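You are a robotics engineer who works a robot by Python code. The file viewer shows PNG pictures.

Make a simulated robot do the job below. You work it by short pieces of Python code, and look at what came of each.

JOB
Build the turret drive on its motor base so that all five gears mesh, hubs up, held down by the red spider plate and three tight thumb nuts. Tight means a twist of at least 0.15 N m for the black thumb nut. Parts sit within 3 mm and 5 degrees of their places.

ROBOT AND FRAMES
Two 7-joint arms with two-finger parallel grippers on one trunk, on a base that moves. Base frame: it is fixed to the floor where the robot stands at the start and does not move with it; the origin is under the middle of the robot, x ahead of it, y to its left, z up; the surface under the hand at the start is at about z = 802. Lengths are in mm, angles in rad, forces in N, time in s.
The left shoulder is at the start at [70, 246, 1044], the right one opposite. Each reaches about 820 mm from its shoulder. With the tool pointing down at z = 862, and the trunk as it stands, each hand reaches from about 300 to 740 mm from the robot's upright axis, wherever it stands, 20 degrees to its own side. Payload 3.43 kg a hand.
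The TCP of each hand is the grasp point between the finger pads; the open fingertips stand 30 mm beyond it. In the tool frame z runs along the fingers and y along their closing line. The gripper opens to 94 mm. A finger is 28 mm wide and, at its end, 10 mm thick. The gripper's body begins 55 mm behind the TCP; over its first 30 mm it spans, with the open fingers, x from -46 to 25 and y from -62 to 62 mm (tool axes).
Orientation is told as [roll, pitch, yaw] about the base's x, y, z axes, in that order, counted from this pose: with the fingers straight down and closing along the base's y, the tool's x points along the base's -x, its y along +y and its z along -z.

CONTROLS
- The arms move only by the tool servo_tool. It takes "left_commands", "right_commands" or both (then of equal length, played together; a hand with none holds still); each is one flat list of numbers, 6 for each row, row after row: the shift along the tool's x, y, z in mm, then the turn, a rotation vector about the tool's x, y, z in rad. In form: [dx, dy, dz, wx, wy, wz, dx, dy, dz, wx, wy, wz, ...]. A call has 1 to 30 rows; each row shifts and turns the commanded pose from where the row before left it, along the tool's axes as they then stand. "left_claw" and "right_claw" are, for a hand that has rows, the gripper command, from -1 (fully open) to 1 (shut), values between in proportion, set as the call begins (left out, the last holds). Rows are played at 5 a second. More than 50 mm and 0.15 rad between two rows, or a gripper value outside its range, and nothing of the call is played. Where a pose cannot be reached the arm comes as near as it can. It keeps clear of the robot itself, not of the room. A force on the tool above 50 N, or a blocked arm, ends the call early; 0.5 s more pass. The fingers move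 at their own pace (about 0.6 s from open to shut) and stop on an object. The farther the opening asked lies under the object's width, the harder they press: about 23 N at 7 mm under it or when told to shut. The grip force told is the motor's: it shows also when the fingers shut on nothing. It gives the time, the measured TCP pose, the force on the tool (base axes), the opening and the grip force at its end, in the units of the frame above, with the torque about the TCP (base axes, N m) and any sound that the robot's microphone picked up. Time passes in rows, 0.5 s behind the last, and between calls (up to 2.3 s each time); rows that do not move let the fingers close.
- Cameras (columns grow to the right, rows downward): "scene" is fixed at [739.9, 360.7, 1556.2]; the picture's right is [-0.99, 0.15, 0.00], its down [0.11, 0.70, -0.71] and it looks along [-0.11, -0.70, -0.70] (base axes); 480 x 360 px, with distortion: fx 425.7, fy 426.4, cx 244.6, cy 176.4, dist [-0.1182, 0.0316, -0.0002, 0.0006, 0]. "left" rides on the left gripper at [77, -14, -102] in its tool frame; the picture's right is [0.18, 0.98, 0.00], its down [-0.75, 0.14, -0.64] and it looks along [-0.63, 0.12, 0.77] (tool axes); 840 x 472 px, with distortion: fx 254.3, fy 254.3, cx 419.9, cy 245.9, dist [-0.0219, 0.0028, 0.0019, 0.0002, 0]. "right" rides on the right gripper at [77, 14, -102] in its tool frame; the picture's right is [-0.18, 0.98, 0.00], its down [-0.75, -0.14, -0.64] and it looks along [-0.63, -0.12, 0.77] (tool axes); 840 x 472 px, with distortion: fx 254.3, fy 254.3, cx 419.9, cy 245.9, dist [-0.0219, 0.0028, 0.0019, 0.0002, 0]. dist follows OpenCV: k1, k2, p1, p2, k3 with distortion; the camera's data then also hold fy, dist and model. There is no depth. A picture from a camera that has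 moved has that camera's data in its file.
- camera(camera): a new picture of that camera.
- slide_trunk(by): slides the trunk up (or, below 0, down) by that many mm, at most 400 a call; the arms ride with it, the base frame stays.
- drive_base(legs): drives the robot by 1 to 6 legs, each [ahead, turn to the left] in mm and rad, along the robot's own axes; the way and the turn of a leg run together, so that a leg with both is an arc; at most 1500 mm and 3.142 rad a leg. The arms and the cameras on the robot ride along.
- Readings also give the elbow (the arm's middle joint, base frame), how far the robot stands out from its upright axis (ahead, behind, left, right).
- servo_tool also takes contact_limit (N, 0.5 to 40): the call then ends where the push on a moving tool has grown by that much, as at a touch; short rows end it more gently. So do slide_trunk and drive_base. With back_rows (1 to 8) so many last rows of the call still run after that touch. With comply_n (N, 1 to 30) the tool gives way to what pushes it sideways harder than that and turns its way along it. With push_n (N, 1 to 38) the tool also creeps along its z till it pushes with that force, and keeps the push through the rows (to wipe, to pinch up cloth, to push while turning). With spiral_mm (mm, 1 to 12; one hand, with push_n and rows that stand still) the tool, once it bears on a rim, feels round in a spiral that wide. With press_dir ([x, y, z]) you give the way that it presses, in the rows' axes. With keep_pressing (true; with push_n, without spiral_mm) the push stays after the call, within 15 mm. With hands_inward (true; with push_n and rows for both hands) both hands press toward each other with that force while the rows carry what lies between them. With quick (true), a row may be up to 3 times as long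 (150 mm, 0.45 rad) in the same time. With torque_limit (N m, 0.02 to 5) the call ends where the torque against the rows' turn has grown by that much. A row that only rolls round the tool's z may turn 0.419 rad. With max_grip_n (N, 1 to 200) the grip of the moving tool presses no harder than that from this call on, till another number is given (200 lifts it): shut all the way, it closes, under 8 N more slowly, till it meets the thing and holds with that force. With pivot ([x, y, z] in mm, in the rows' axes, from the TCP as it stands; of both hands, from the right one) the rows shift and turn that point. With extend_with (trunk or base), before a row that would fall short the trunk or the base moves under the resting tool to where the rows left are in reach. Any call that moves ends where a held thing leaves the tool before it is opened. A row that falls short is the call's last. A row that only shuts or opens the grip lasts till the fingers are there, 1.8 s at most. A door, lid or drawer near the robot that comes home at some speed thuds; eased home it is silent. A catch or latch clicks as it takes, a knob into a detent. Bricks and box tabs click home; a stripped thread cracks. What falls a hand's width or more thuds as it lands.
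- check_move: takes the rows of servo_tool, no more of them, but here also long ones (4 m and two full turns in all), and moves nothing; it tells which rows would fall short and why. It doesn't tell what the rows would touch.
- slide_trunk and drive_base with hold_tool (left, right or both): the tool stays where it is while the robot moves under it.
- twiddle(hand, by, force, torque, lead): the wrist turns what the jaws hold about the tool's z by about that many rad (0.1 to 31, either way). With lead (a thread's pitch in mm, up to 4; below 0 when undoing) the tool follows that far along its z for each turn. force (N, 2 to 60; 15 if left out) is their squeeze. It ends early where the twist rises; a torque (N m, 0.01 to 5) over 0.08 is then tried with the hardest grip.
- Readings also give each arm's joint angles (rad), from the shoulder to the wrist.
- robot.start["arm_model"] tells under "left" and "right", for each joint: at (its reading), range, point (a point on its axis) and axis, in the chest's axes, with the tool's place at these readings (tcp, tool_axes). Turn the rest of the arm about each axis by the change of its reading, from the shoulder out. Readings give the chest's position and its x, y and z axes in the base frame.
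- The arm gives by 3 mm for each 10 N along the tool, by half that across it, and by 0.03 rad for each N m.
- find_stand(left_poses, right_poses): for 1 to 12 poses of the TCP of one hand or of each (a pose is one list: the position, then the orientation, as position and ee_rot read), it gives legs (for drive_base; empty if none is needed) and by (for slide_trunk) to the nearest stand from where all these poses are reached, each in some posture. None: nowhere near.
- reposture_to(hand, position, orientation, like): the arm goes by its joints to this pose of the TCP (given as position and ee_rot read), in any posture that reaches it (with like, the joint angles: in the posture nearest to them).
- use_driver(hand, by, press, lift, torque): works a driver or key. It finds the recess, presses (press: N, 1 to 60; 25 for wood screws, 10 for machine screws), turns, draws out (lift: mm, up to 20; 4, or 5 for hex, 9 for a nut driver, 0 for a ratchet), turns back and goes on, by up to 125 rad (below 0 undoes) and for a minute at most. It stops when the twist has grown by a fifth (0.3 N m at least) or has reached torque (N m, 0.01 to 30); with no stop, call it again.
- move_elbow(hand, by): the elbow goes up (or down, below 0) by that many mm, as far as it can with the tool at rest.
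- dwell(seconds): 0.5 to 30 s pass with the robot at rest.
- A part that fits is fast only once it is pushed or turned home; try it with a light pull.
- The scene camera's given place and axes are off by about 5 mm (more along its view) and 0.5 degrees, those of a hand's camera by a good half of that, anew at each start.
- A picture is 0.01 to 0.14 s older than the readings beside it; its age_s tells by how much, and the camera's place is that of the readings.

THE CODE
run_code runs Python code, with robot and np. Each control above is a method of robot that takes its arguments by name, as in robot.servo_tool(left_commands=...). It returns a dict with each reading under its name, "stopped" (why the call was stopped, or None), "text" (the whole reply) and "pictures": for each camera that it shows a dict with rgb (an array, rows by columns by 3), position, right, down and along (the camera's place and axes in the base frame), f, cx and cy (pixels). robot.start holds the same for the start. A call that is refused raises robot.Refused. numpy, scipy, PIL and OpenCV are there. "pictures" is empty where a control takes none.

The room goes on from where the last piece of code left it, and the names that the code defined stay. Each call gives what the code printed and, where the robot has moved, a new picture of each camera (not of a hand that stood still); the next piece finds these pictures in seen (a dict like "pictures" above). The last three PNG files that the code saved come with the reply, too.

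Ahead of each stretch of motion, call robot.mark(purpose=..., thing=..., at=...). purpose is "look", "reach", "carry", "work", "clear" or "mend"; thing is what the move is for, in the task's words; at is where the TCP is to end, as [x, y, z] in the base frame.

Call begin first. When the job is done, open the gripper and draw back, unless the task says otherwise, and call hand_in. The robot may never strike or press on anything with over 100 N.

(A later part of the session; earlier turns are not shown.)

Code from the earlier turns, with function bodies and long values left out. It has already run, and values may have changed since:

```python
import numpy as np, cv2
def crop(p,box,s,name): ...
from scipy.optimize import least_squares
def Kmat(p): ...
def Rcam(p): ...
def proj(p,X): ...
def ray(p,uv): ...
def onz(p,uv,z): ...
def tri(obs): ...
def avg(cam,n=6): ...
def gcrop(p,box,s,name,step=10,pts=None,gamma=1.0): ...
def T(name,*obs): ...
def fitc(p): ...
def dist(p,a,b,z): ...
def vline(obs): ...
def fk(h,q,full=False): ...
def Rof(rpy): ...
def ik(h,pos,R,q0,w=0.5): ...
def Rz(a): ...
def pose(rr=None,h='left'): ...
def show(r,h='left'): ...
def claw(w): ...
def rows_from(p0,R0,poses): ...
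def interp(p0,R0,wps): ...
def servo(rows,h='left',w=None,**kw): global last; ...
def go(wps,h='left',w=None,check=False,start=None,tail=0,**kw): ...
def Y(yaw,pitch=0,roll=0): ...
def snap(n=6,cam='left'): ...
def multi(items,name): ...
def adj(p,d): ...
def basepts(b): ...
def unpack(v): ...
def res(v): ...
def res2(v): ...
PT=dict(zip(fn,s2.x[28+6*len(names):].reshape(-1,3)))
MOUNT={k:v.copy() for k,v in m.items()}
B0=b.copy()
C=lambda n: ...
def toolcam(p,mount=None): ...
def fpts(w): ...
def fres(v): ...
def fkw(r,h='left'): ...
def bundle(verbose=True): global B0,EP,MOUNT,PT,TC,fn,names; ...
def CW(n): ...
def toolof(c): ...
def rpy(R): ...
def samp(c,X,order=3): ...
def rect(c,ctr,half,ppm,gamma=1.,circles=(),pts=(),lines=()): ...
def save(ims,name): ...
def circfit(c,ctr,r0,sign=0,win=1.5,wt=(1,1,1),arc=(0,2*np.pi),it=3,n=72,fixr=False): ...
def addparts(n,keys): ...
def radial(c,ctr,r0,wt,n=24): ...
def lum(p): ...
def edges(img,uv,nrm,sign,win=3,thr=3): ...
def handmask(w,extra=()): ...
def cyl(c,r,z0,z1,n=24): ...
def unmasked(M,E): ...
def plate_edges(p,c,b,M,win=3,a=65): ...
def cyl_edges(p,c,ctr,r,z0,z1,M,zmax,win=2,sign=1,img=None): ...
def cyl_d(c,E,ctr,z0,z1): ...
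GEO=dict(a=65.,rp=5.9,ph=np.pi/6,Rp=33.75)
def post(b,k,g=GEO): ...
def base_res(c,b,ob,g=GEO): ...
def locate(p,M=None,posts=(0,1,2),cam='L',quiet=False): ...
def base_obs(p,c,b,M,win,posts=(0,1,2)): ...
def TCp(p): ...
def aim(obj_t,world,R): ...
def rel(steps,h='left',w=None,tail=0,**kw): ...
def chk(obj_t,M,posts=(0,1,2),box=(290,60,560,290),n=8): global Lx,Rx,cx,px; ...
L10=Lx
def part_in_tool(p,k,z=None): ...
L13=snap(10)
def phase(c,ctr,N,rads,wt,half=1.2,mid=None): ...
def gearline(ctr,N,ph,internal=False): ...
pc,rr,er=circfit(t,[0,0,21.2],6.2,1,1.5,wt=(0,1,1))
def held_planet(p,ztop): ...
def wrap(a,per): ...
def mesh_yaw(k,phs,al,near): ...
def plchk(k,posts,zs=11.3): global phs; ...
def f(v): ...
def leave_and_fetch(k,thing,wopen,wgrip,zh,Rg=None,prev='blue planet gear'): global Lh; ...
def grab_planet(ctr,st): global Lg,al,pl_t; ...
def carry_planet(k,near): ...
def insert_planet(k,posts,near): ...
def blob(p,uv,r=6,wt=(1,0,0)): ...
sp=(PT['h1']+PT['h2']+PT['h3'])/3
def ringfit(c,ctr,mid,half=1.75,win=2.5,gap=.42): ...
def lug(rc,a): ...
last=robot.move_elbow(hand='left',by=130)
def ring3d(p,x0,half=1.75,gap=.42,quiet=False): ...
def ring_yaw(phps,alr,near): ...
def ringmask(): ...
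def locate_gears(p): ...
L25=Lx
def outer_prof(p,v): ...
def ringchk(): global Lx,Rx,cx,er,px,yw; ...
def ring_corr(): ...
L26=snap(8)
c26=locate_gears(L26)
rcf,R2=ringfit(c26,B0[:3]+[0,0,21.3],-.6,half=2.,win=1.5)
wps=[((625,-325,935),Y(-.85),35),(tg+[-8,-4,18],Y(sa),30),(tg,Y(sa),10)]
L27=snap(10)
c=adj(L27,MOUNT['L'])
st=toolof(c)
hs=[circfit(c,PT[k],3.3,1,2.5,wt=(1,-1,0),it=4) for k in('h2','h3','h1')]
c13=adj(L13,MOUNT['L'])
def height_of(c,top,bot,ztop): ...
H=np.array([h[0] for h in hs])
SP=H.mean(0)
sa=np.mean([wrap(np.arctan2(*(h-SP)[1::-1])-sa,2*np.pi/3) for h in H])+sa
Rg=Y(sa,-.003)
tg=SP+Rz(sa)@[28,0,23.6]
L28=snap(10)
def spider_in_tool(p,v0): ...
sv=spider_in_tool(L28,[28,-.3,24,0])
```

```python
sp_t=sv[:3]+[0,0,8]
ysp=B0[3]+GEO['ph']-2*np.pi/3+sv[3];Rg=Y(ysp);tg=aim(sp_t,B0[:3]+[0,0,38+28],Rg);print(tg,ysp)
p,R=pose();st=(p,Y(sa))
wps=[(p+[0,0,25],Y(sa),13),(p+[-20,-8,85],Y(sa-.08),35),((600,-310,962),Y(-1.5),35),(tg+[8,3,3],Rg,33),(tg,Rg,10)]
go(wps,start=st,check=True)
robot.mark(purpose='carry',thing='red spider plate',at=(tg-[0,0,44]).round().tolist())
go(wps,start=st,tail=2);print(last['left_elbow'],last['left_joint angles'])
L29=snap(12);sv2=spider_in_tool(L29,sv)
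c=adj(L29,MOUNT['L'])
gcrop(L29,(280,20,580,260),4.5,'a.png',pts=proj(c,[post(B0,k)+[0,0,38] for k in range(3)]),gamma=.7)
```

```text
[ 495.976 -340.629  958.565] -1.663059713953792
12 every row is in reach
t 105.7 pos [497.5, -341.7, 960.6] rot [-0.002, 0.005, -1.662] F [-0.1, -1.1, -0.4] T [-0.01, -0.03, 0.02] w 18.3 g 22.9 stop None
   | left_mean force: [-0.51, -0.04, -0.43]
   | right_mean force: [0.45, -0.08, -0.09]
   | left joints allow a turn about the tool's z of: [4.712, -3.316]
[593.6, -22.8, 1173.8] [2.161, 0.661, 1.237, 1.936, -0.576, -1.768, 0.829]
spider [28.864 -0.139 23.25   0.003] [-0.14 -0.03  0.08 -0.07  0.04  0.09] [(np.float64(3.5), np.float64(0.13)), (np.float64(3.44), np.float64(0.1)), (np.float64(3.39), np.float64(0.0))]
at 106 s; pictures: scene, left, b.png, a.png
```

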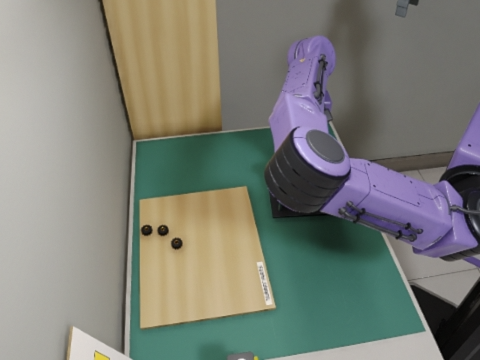

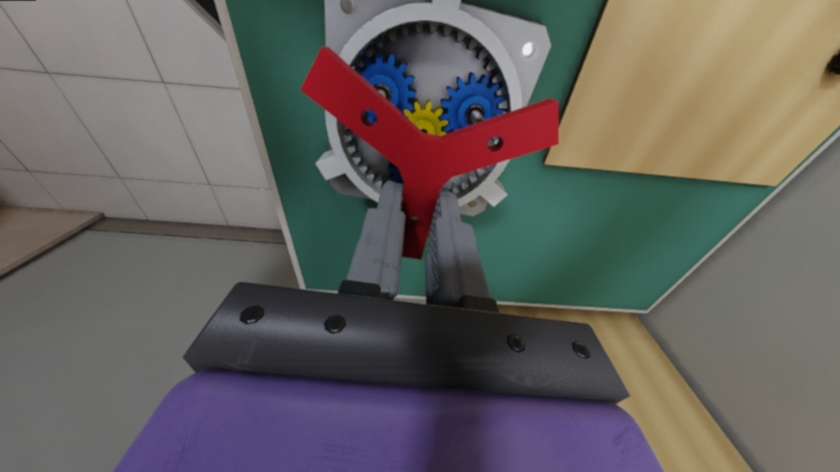

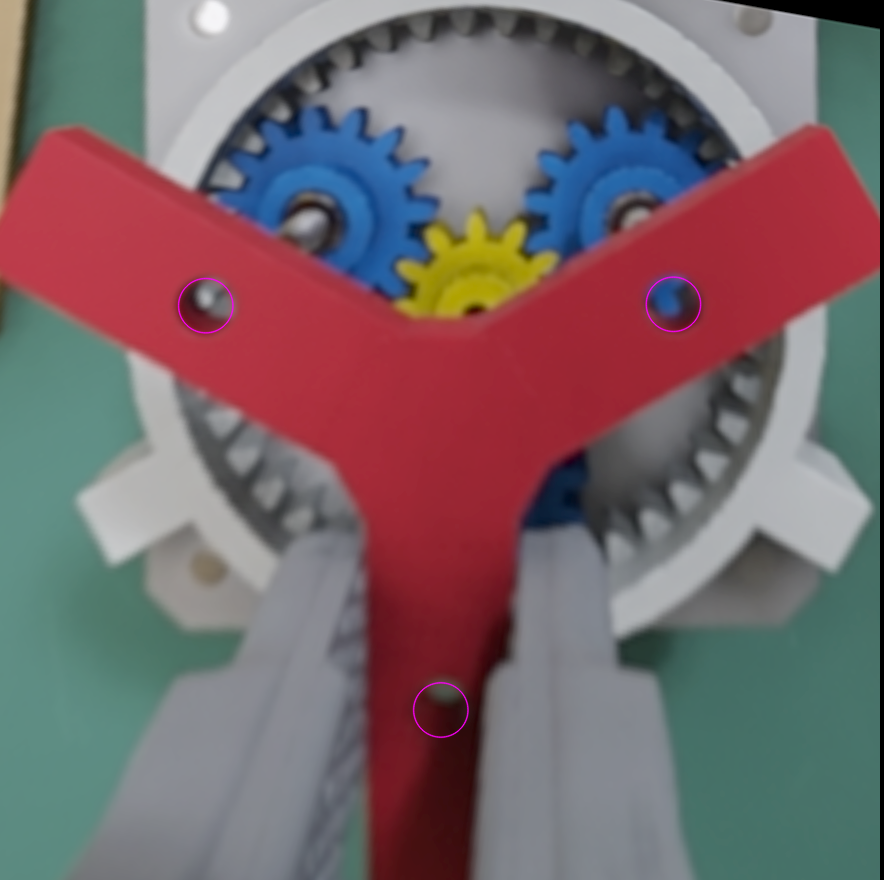

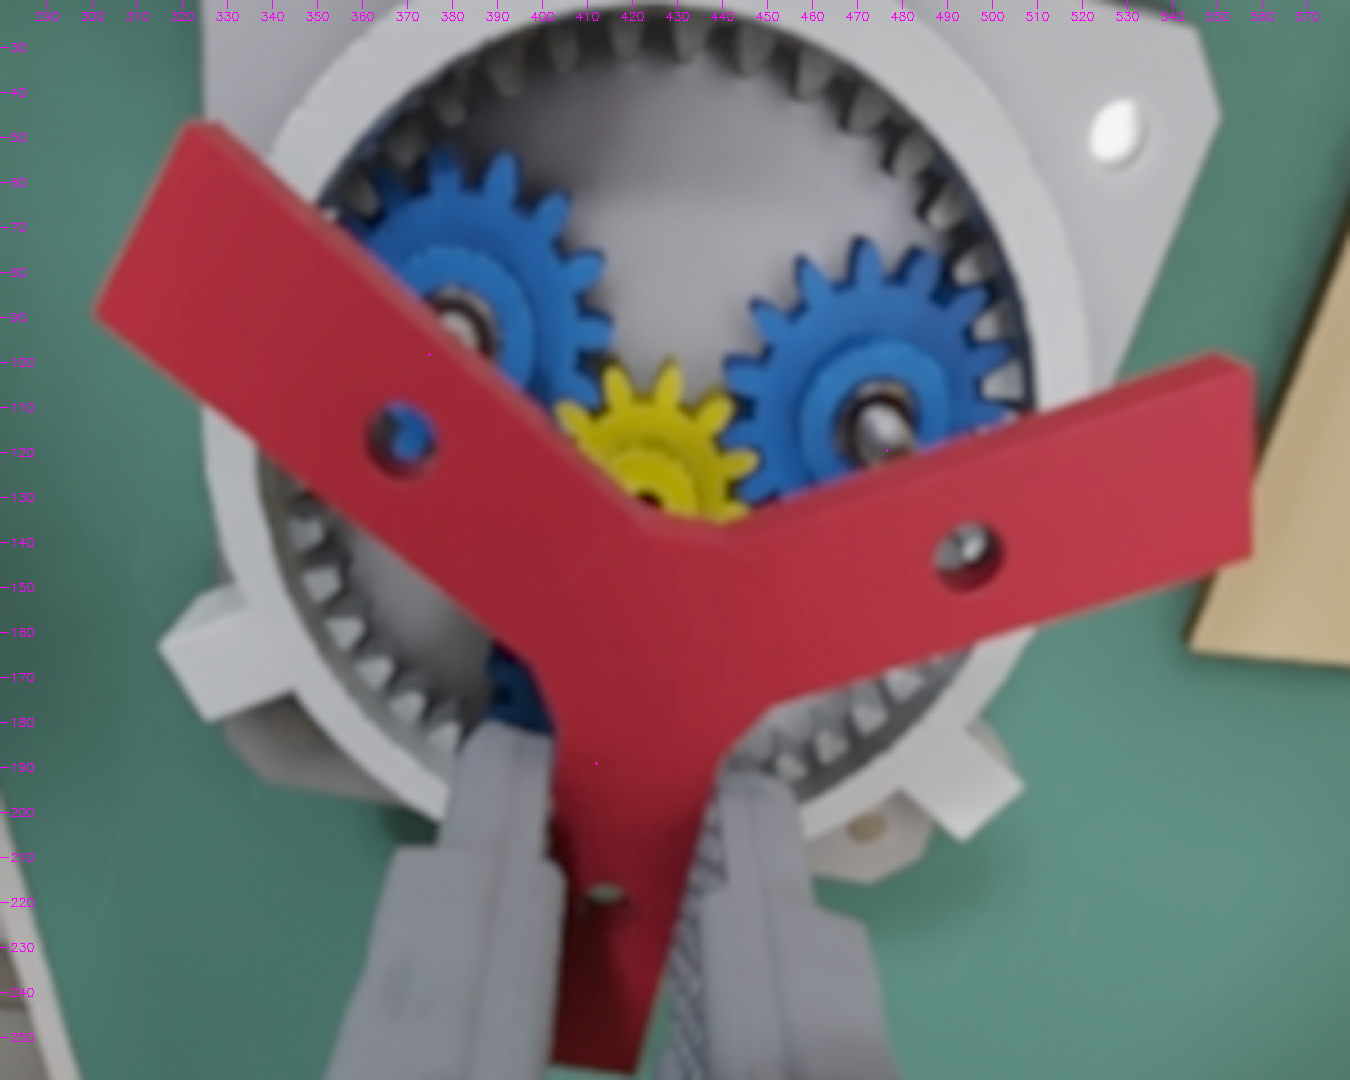

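```python
def fillhull(M,c,X): cv2.fillConvexPoly(M,cv2.convexHull(np.clip(proj(c,X),-3000,3000).astype(np.int32)),1)
def spider_boxes(ctr,ang,z0,z1):
    return [[[*(np.r_[ctr[:2],0]+Rz(ang+a)@[x,y,0])[:2],z] for x in(-13,63) for y in(-10.5,10.5) for z in(z0,z1)] for a in(0,2*np.pi/3,-2*np.pi/3)]
def circ_edges(c,ctr,r0,M,win,n=120,thr=.5,wt=None):
    th=np.arange(n)*2*np.pi/n;rr=r0+np.arange(-win,win+.01,.05)
    X=np.stack([ctr[0]+np.outer(np.cos(th),rr),ctr[1]+np.outer(np.sin(th),rr),np.full((n,len(rr)),ctr[2])],-1)
    G=np.gradient(samp(c,X.reshape(-1,3)).reshape(n,len(rr),3),axis=1);g=np.linalg.norm(G,axis=2) if wt is None else G@np.array(wt,float);k=g.argmax(1)
    uv=proj(c,X[np.arange(n),k]);ok=(uv[:,1]>3)&(k>0)&(k<len(rr)-1)&(g.max(1)>thr)&unmasked(M,uv);return uv[ok]
RO=np.array([-.1,.48]);LUGA=-.607
def locate2(p,M,world_occ=(),hubs=(),free_ring=False,plate=True,extra=None):
    v=np.r_[np.zeros(6),RO]
    for win in(3,1.2,.8):
        c=adj(p,MOUNT['L']+v[:6]);M1=M.copy()
        for X in world_occ: fillhull(M1,c,X)
        for a in(0,2*np.pi/3,-2*np.pi/3): fillhull(M1,c,[B0[:3]+Rz(LUGA+a)@[x,y,z] for x in(61,81) for y in(-9,9) for z in(0,21.3)])
        M2=M1.copy();fillhull(M2,c,cyl(B0,65,B0[2],B0[2]+21.3,48))
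        pe=plate_edges(p,c,B0,M2,win*1.5,GEO['a']) if plate else []
        rc_=lambda v:np.r_[B0[:2]+v[6:8],B0[2]+21.3]
        ce=[(None,62.55,circ_edges(c,rc_(v),62.55,M1,win,wt=(-1,-.4,-.6))),(None,55.5,circ_edges(c,rc_(v),55.5,M1,win,wt=(.7,.7,.7)))]
        if win<2: ce+=[(post(B0,k)+[0,0,21.3],6.35,circ_edges(c,post(B0,k)+[0,0,21.3],6.35,M1,win,30,wt=(-1,0,1))) for k in hubs]
        def f(v):
            c=adj(p,MOUNT['L']+v[:6]);r=[base_res(c,B0,(pe,[]))]
            for ctr,r0,E in ce:
                ctr=rc_(v) if ctr is None else ctr
                if len(E)>1: r.append((np.linalg.norm(onz(c,E,ctr[2])-ctr,axis=1)-r0)/.2)
            return np.concatenate(r+[v[:6]/[1.5,1.5,1.5,.002,.002,.002],(v[6:]-RO)/(.5 if free_ring else .005)])
        s=least_squares(f,v,x_scale=[1,1,1,.003,.003,.003,1,1],loss='cauchy',f_scale=1.5 if win<2 else 4);v=s.x
    print('locate2',v,[len(o[1]) for o in pe],[len(o[2]) for o in ce],np.median(abs(s.fun)).round(2))
    return adj(p,MOUNT['L']+v[:6]),np.concatenate([o[1] for o in pe]+[o[2] for o in ce]),v
SM=handmask(18.3,spider_boxes(sv,np.pi,23,31.5))
cx,E,v=locate2(L29,SM,hubs=(0,1),free_ring=True)
px,Rx=toolof(cx);print(px,rpy(Rx),px+Rx@sp_t-B0[:3])
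gcrop(L29,(280,0,580,260),4.5,'a.png',pts=E,gamma=.7)
_=locate2(L26,handmask(24),hubs=(0,2),free_ring=True)
```

```text
locate2 [-1.216 -1.063  0.656  0.002  0.001 -0.001 -0.182  0.663] [5, 9, 3, 3] [45, 51, 15, 8] 0.4
[ 497.167 -341.759  958.017] [-0.003  0.007 -1.664] [ 1.147 -0.898 65.663]
locate2 [-1.06  -1.088  1.541  0.001  0.004  0.001 -0.098  0.584] [7, 5, 0, 8] [59, 59, 27, 30] 0.49
at 106 s; pictures: a.png
```

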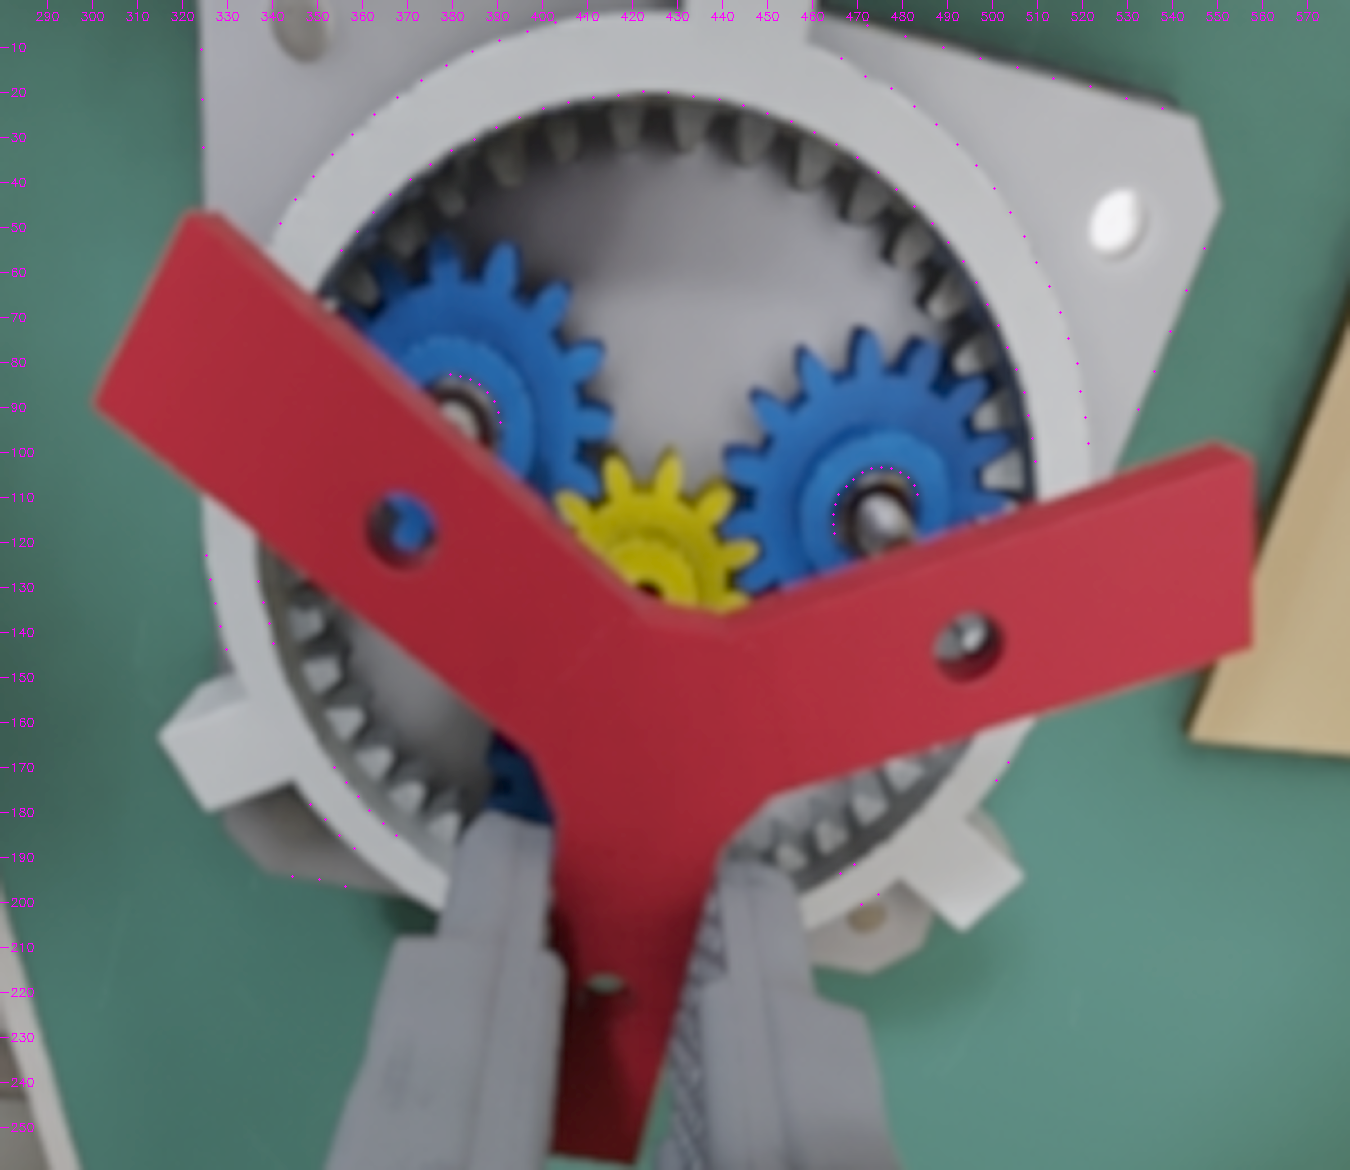

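```python
RO=np.array([-.15,.62]);sp_t=np.array([28.82,-.15,31.25])
def spchk():
    global Lx,cx,px,Rx,er
    Lx=snap(8);cx,E,v=locate2(Lx,SM);px,Rx=toolof(cx);er=px+Rx@sp_t-B0[:3];print(px,rpy(Rx),'ERR',er,'yaw err',rpy(Rx)[2]-ysp)
    gcrop(Lx,(280,0,580,270),4.5,'a.png',pts=np.r_[E,proj(cx,[post(B0,k)+[0,0,38] for k in range(3)])],gamma=.7)
e=px+Rx@sp_t-B0[:3]
rel([((-e[0],-e[1],-14),0,2),((0,0,41.5+14-e[2]),0,3)],contact_limit=3,tail=1)
spchk()
```

```text
t 107.4 pos [494.5, -340.9, 936.8] rot [0.0, 0.004, -1.664] F [-0.4, -0.2, -0.1] T [-0.02, -0.01, 0.01] w 18.3 g 23.8 stop None
   | left joints allow a turn about the tool's z of: [4.538, -3.491]
locate2 [-1.968  0.299  1.047  0.003 -0.    -0.001 -0.15   0.62 ] [5, 9, 3, 2] [45, 53] 0.47
[ 493.63  -341.341  933.848] [-0.003  0.009 -1.664] ERR [-2.381 -0.367 41.554] yaw err -0.0008778124944066601
at 107 s; pictures: scene, left, a.png
```

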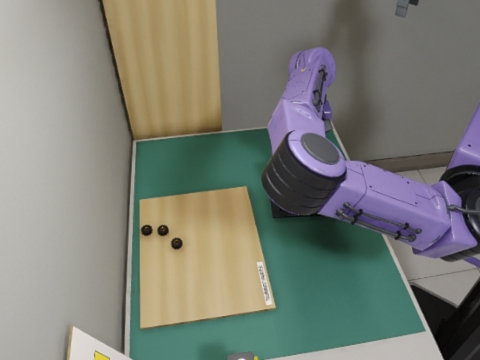

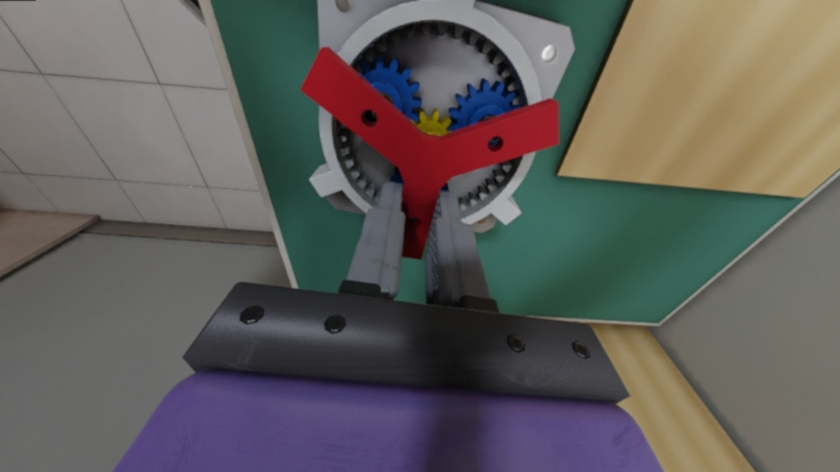

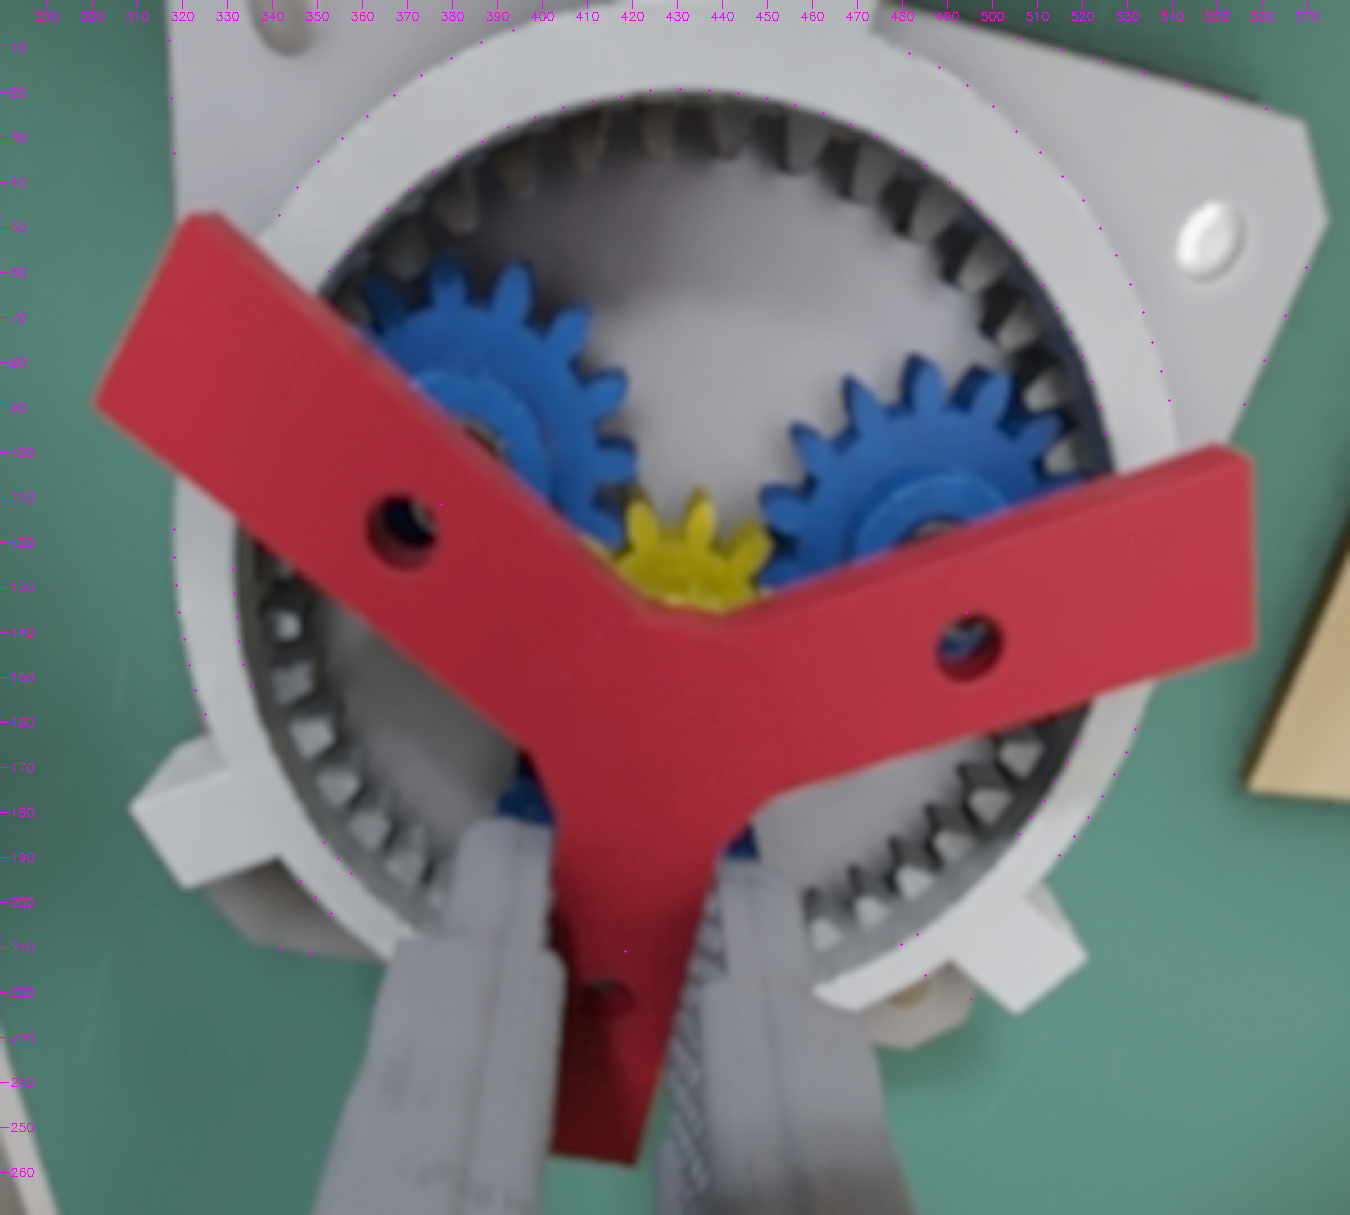

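```python
rel([((-er[0],-er[1],-1.7),0,2)],contact_limit=3,tail=1)
spchk()
if np.hypot(*er[:2])>.45 and not last['stopped']:
    rel([((-er[0]*.85,-er[1]*.85,-.5 if er[2]>39.5 else 0),0,1)],contact_limit=3,tail=1)
    spchk()
if np.hypot(*er[:2])<=.45:
    rel([((-er[0]*.6,-er[1]*.6,-.7),0,1),((0,0,-4),0,5),((0,0,22+4.7-er[2]),0,9)],contact_limit=3.5)
    spchk()
```

```text
t 108.2 pos [496.5, -339.6, 934.0] rot [0.0, 0.004, -1.664] F [-0.5, 0.4, -0.5] T [0.0, -0.02, 0.03] w 18.3 g 22.6 stop None
   | left joints allow a turn about the tool's z of: [4.538, -3.491]
locate2 [-1.171 -0.166  1.369  0.001 -0.001 -0.001 -0.15   0.619] [3, 9, 3, 3] [47, 54] 0.35
[ 496.152 -340.647  931.405] [-0.004  0.008 -1.664] ERR [ 0.108  0.286 39.069] yaw err -0.0005865715993855769
t 111.6 pos [498.2, -340.4, 918.5] rot [-0.006, 0.009, -1.665] F [-2.5, 1.3, 0.4] T [0.02, 0.08, 0.04] w 18.3 g 23.1 stop None
   | left joints allow a turn about the tool's z of: [4.538, -3.491]
locate2 [-1.956  0.455  1.228  0.008 -0.    -0.002 -0.15   0.62 ] [4, 7, 5, 3] [47, 56] 0.42
[ 496.766 -341.518  915.964] [-0.007  0.014 -1.662] ERR [ 0.592 -0.369 23.822] yaw err 0.0010326660627948403
at 112 s; pictures: scene, left, a.png
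```

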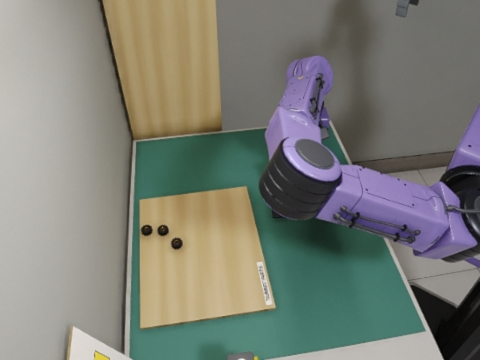

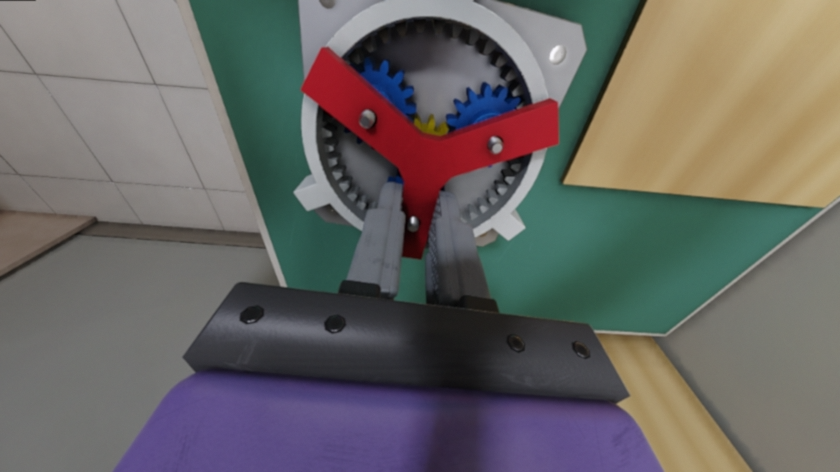

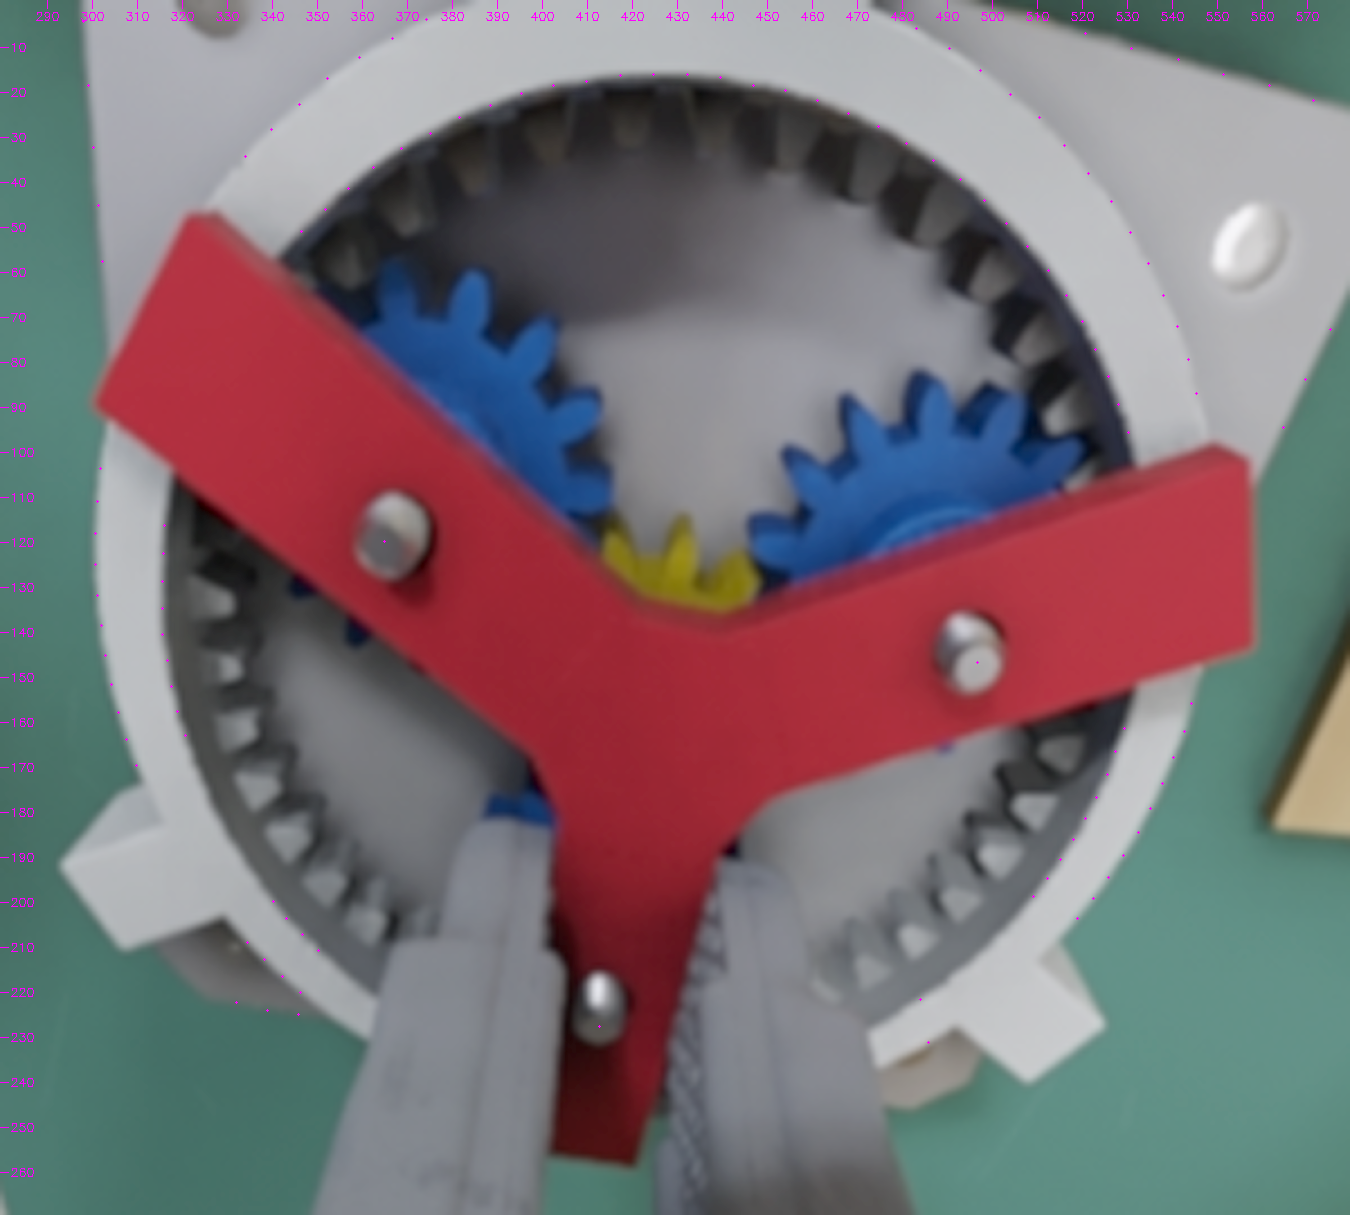

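```python
rel([((-.6,.3,-1),0,1),((0,0,-2.4),0,3)],contact_limit=4)
spchk()
assert er[2]<23
p,R=px,Rx
robot.mark(purpose='clear',thing='red spider plate',at=(p+[0,0,40]).round().tolist())
rel([((0,0,.5),0,1),((0,0,1.5),0,1),((0,0,38),0,2)],w=27)
L30=snap(8)
SPW=spider_boxes(B0,B0[3]+GEO['ph'],B0[2]+22,B0[2]+30)
c30,E,v=locate2(L30,handmask(27),SPW);st=toolof(c30)
save([rect(c30,B0[:3]+[0,0,30],75,6,.8,lines=[[B0[:3]+Rz(B0[3]+GEO['ph']+a)@[x,y,0] for x,y in((15,-9),(61.8,-9),(61.8,9),(15,9))] for a in(0,2*np.pi/3,-2*np.pi/3)])],'b.png')
def to_nut(k,st,mid_yaw=None,Rg=None):
    global Lh
    Rg=Y(0) if Rg is None else Rg
    tg=PT[k]-Rg@[0,0,42];d=tg-st[0];d[2]=0;L=np.linalg.norm(d);d/=L;y0=rpy(st[1])[2]
    wps=[(st[0]+d*40+[0,0,5],Y(y0*.88)),(tg-d*40+[0,0,42],Y(y0*.1),36),(tg-d*5+[0,0,12],Rg,25),(tg,Rg,10)]
    go(wps,start=st,check=True)
    robot.mark(purpose='reach',thing='black thumb nut',at=(tg-[0,0,23]).round().tolist())
    go(wps,start=st,w=31,tail=1);print(last['left_elbow'],last['left_joint angles'])
    Lh=snap(10);return part_in_tool(Lh,k)
ctr,st=to_nut('nut3',st)
```

```text
t 112.9 pos [497.1, -340.8, 917.8] rot [-0.002, 0.005, -1.663] F [-0.5, -0.2, 0.4] T [-0.01, -0.01, -0.04] w 18.3 g 23.1 stop stopped in row 4 (left hand): the force on the tool changed by as much as was asked; the commanded pose now lies on the row's line, as far along as the tool got
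   | left joints allow a turn about the tool's z of: [4.538, -3.491]
   | stopped in row 4 (left hand): the force on the tool changed by as much as was asked; the commanded pose now lies on the row's line, as far along as the tool got
locate2 [-0.727  0.908  3.035  0.003 -0.001 -0.002 -0.15   0.619] [4, 8, 5, 3] [47, 57] 0.35
[ 496.406 -340.487  915.248] [-0.004  0.01  -1.663] ERR [ 0.333  0.509 22.97 ] yaw err 0.00015606344739915734
t 114.5 pos [499.5, -339.6, 955.7] rot [-0.002, 0.005, -1.665] F [0.1, 0.1, -0.2] T [-0.02, 0.01, 0.03] w 27.5 g 0.0 stop None
   | left joints allow a turn about the tool's z of: [4.538, -3.316]
locate2 [-1.507  0.018  1.432  0.004 -0.001  0.    -0.15   0.62 ] [6, 9, 7, 1] [57, 62] 0.47
16 every row is in reach
t 118.2 pos [801.4, -197.8, 865.9] rot [-0.009, 0.001, -0.002] F [0.5, -0.4, 0.4] T [-0.01, 0.04, 0.01] w 31.3 g 0.2 stop None
   | left joints allow a turn about the tool's z of: [4.712, -2.618]
[613.4, 78.5, 1117.4] [2.131, 1.026, 0.815, 1.438, -0.764, -1.614, 1.522]
nut3 [ 800.905 -196.54   822.979] 3.14 0.09 tool [ 801.635 -196.882  865.478] [-0.008  0.004 -0.004] in tool [ 0.56   0.678 42.497]
at 118 s; pictures: scene, left, b.png, a.png
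```

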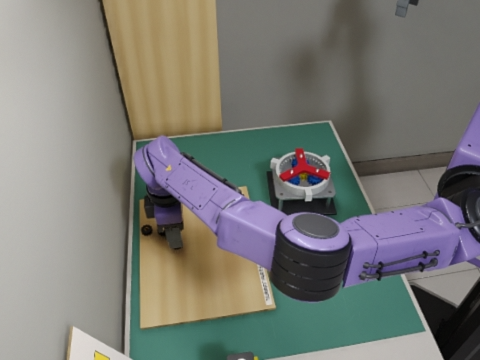

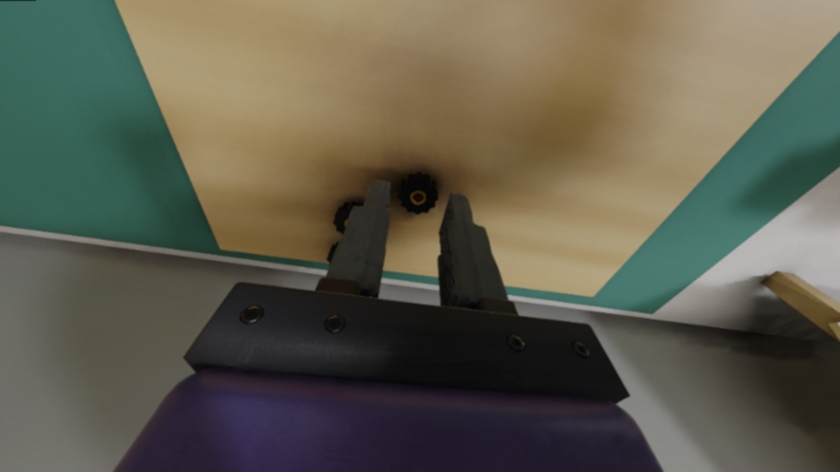

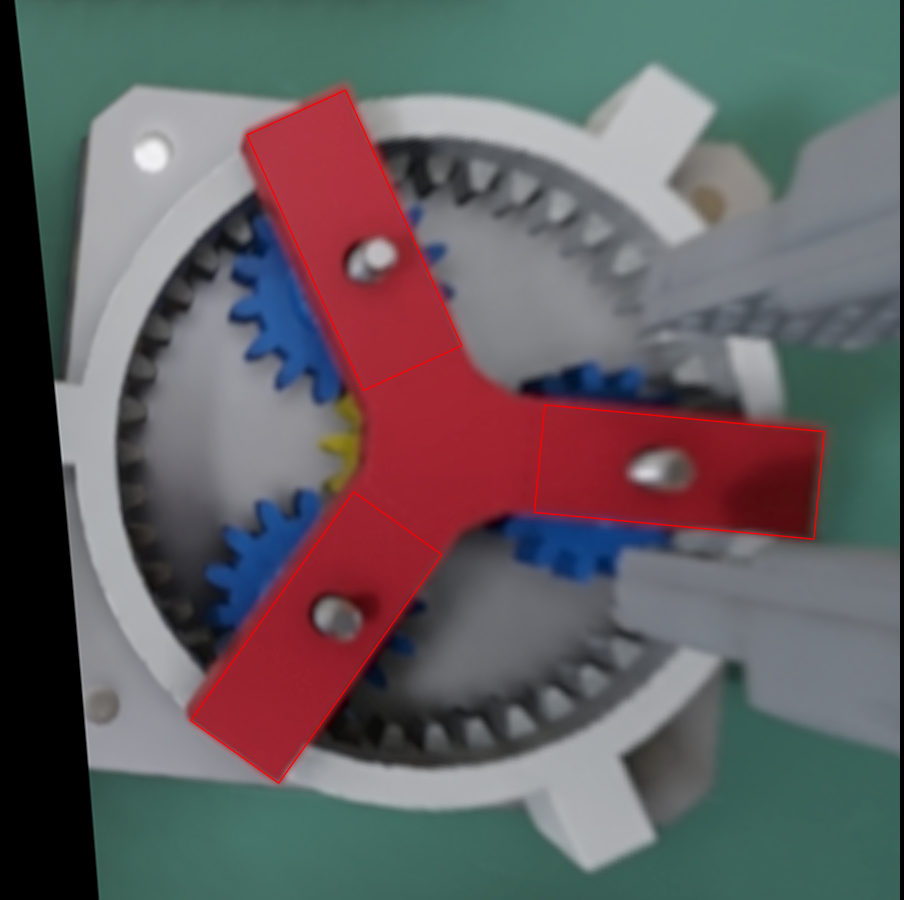

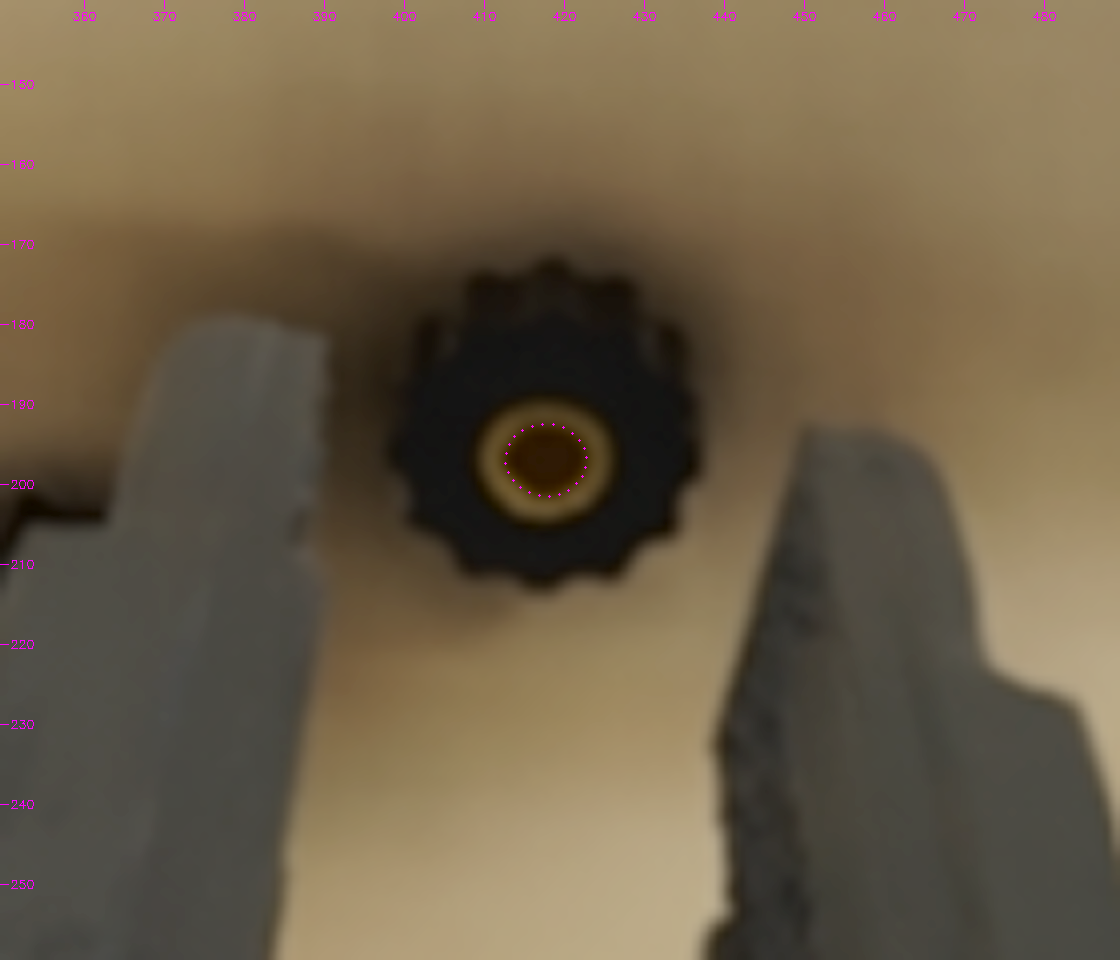

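```python
def nut_in_tool(p,zt):
    t=TCp(p);a=circfit(t,[0,-.2,zt],5.2,-1,1.8,wt=(1,.5,-1),it=2,fixr=True);a=circfit(t,a[0],5.2,-1,.8,wt=(1,.5,-1),it=2)
    b=circfit(t,a[0],3.1,1,.8,wt=(1,1,0),it=2);print('nut in tool',a,b)
    save([rect(t,a[0],18,14,.5,circles=[(*a[0][:2],a[1]),(*a[0][:2],12)])],'b.png');return a[0]
def grab_nut(ctr,st,pitch=0):
    global Lg,nut_t
    c=adj(Lh,MOUNT['L']);ph=phase(c,ctr,12,(11.3,11.7,12.1),(-1,-1,0),1.2,0.)
    yw=wrap(ph+np.pi/12,np.pi/6);print('grip yaw',yw)
    Rg=Y(yw,pitch);tg=ctr-Rg@[.3,-.2,20]
    go([(tg+[0,0,12],Rg,5.5),(tg+[0,0,3],Rg,4.5),(tg,Rg,3)],start=st,contact_limit=3)
    assert last['left_position'][2]<846.5
    servo([0]*12,w=0)
    Lg=snap(10);z=toolof(adj(Lg,MOUNT['L']))[0][2];zt=(z+last['left_position'][2])/2-823.2;print('zt',zt)
    nut_t=nut_in_tool(Lg,zt)+[0,0,12]
grab_nut(ctr,st)
```

```text
phase deg [8.2 8.3 8.2] amp [13.  14.6 13. ]
grip yaw -0.1179067827253168
t 119.8 pos [800.1, -195.7, 845.2] rot [-0.002, -0.001, -0.116] F [1.0, -0.3, -0.4] T [0.01, 0.01, 0.01] w 31.3 g 0.0 stop None
   | left joints allow a turn about the tool's z of: [4.538, -2.618]
t 120.5 pos [800.3, -195.8, 845.0] rot [-0.002, -0.001, -0.116] F [-0.4, -1.1, -0.1] T [-0.01, 0.0, 0.0] w 23.4 g 22.8 stop None
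   | left_mean force: [-0.05, -0.06, -0.22]
   | right_mean force: [0.08, 0.14, 0.0]
   | left joints allow a turn about the tool's z of: [4.538, -2.618]
zt 21.51157639203973
nut in tool (array([-0.589, -0.151, 21.512]), np.float64(4.948693514673462), np.float64(0.08533109881470402)) (array([-0.529, -0.102, 21.512]), np.float64(3.170731184462328), np.float64(0.01479775513301429))
at 121 s; pictures: scene, left, b.png
```

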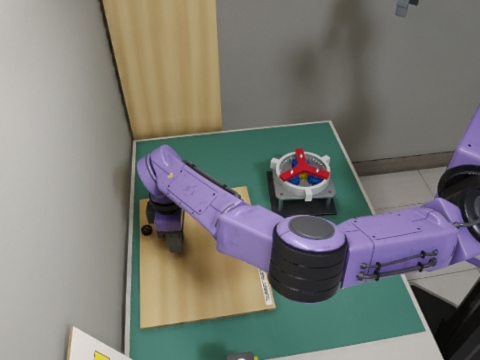

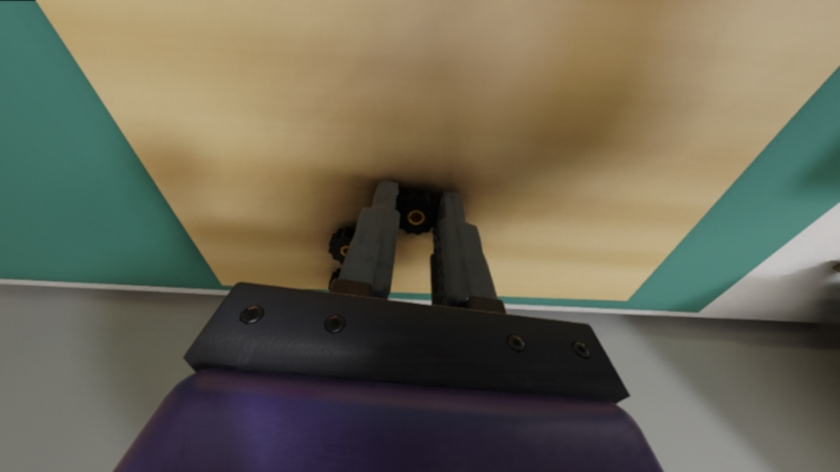

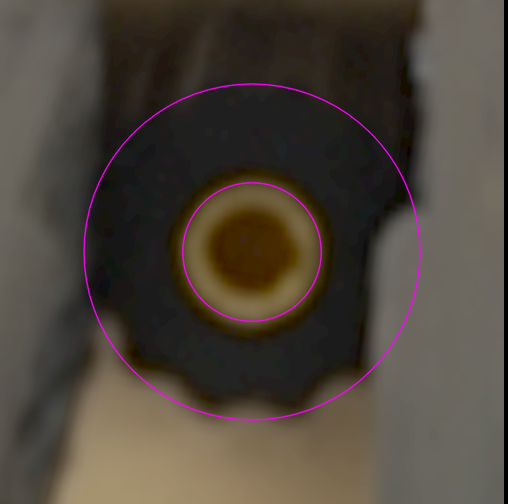

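```python
DONE=[]
def occ(): return list(SPW)+[cyl(post(B0,k),14,B0[2]+30,B0[2]+43) for k in DONE]
def nutchk(k,w=None):
    global Lx,cx,px,Rx,er
    Lx=snap(8);cx,E,v=locate2(Lx,handmask(last['left_width'],[cyl([0,0],14,19,36)]),occ());px,Rx=toolof(cx);er=px+Rx@nut_t-post(B0,k)
    print(px,rpy(Rx),'ERR',er)
    gcrop(Lx,(230,0,630,290),3.4,'a.png',pts=np.r_[E,proj(cx,[post(B0,j)+[0,0,38] for j in range(3)])],gamma=.7,step=20)
def carry_nut(k,yaw=0.,Rg=None):
    Rg=Y(yaw) if Rg is None else Rg
    tg=aim(nut_t,post(B0,k)+[0,0,45],Rg);st=toolof(adj(Lg,MOUNT['L']));R0=st[1]
    d=tg-st[0];d[2]=0;d/=np.linalg.norm(d)
    wps=[(st[0]+[-3,0,28],R0,15),(st[0]+d*55+[0,0,85],R0),(tg-d*60+[0,0,20],Rg),(tg-d*5+[0,0,10],Rg,28),(tg,Rg,6)]
    go(wps,start=st,check=True)
    robot.mark(purpose='carry',thing='black thumb nut',at=(tg-[0,0,8]).round().tolist())
    go(wps,start=st,tail=2);print(last['left_elbow'],last['left_joint angles'])
    nutchk(k)
carry_nut(0)
nut_in_tool(Lx,21.5)
```

```text
13 every row is in reach
t 123.6 pos [526.6, -299.9, 938.9] rot [0.003, -0.005, 0.001] F [0.3, 0.2, -0.5] T [0.02, 0.01, -0.01] w 23.4 g 22.8 stop None
   | left_mean force: [0.04, -0.04, -0.52]
   | right_mean force: [-0.11, -0.1, -0.08]
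   | left joints allow a turn about the tool's z of: [6.283, -1.745]
[577.6, 21.8, 1207.7] [2.429, 0.724, 0.894, 2.054, -0.586, -1.536, 2.262]
locate2 [ 0.652  0.474  0.324  0.002 -0.    -0.002 -0.15   0.62 ] [2, 7, 10, 9] [47, 60] 0.37
[ 526.272 -299.201  937.212] [-0.001 -0.003  0.001] ERR [-2.203 -1.396 42.396]
nut in tool (array([-0.556, -0.163, 21.5  ]), np.float64(4.900007894805974), np.float64(0.050069137033588174)) (array([-0.503, -0.159, 21.5  ]), np.float64(3.133097924438586), np.float64(0.007333115009073188))
at 124 s; pictures: scene, left, a.png, b.png
```

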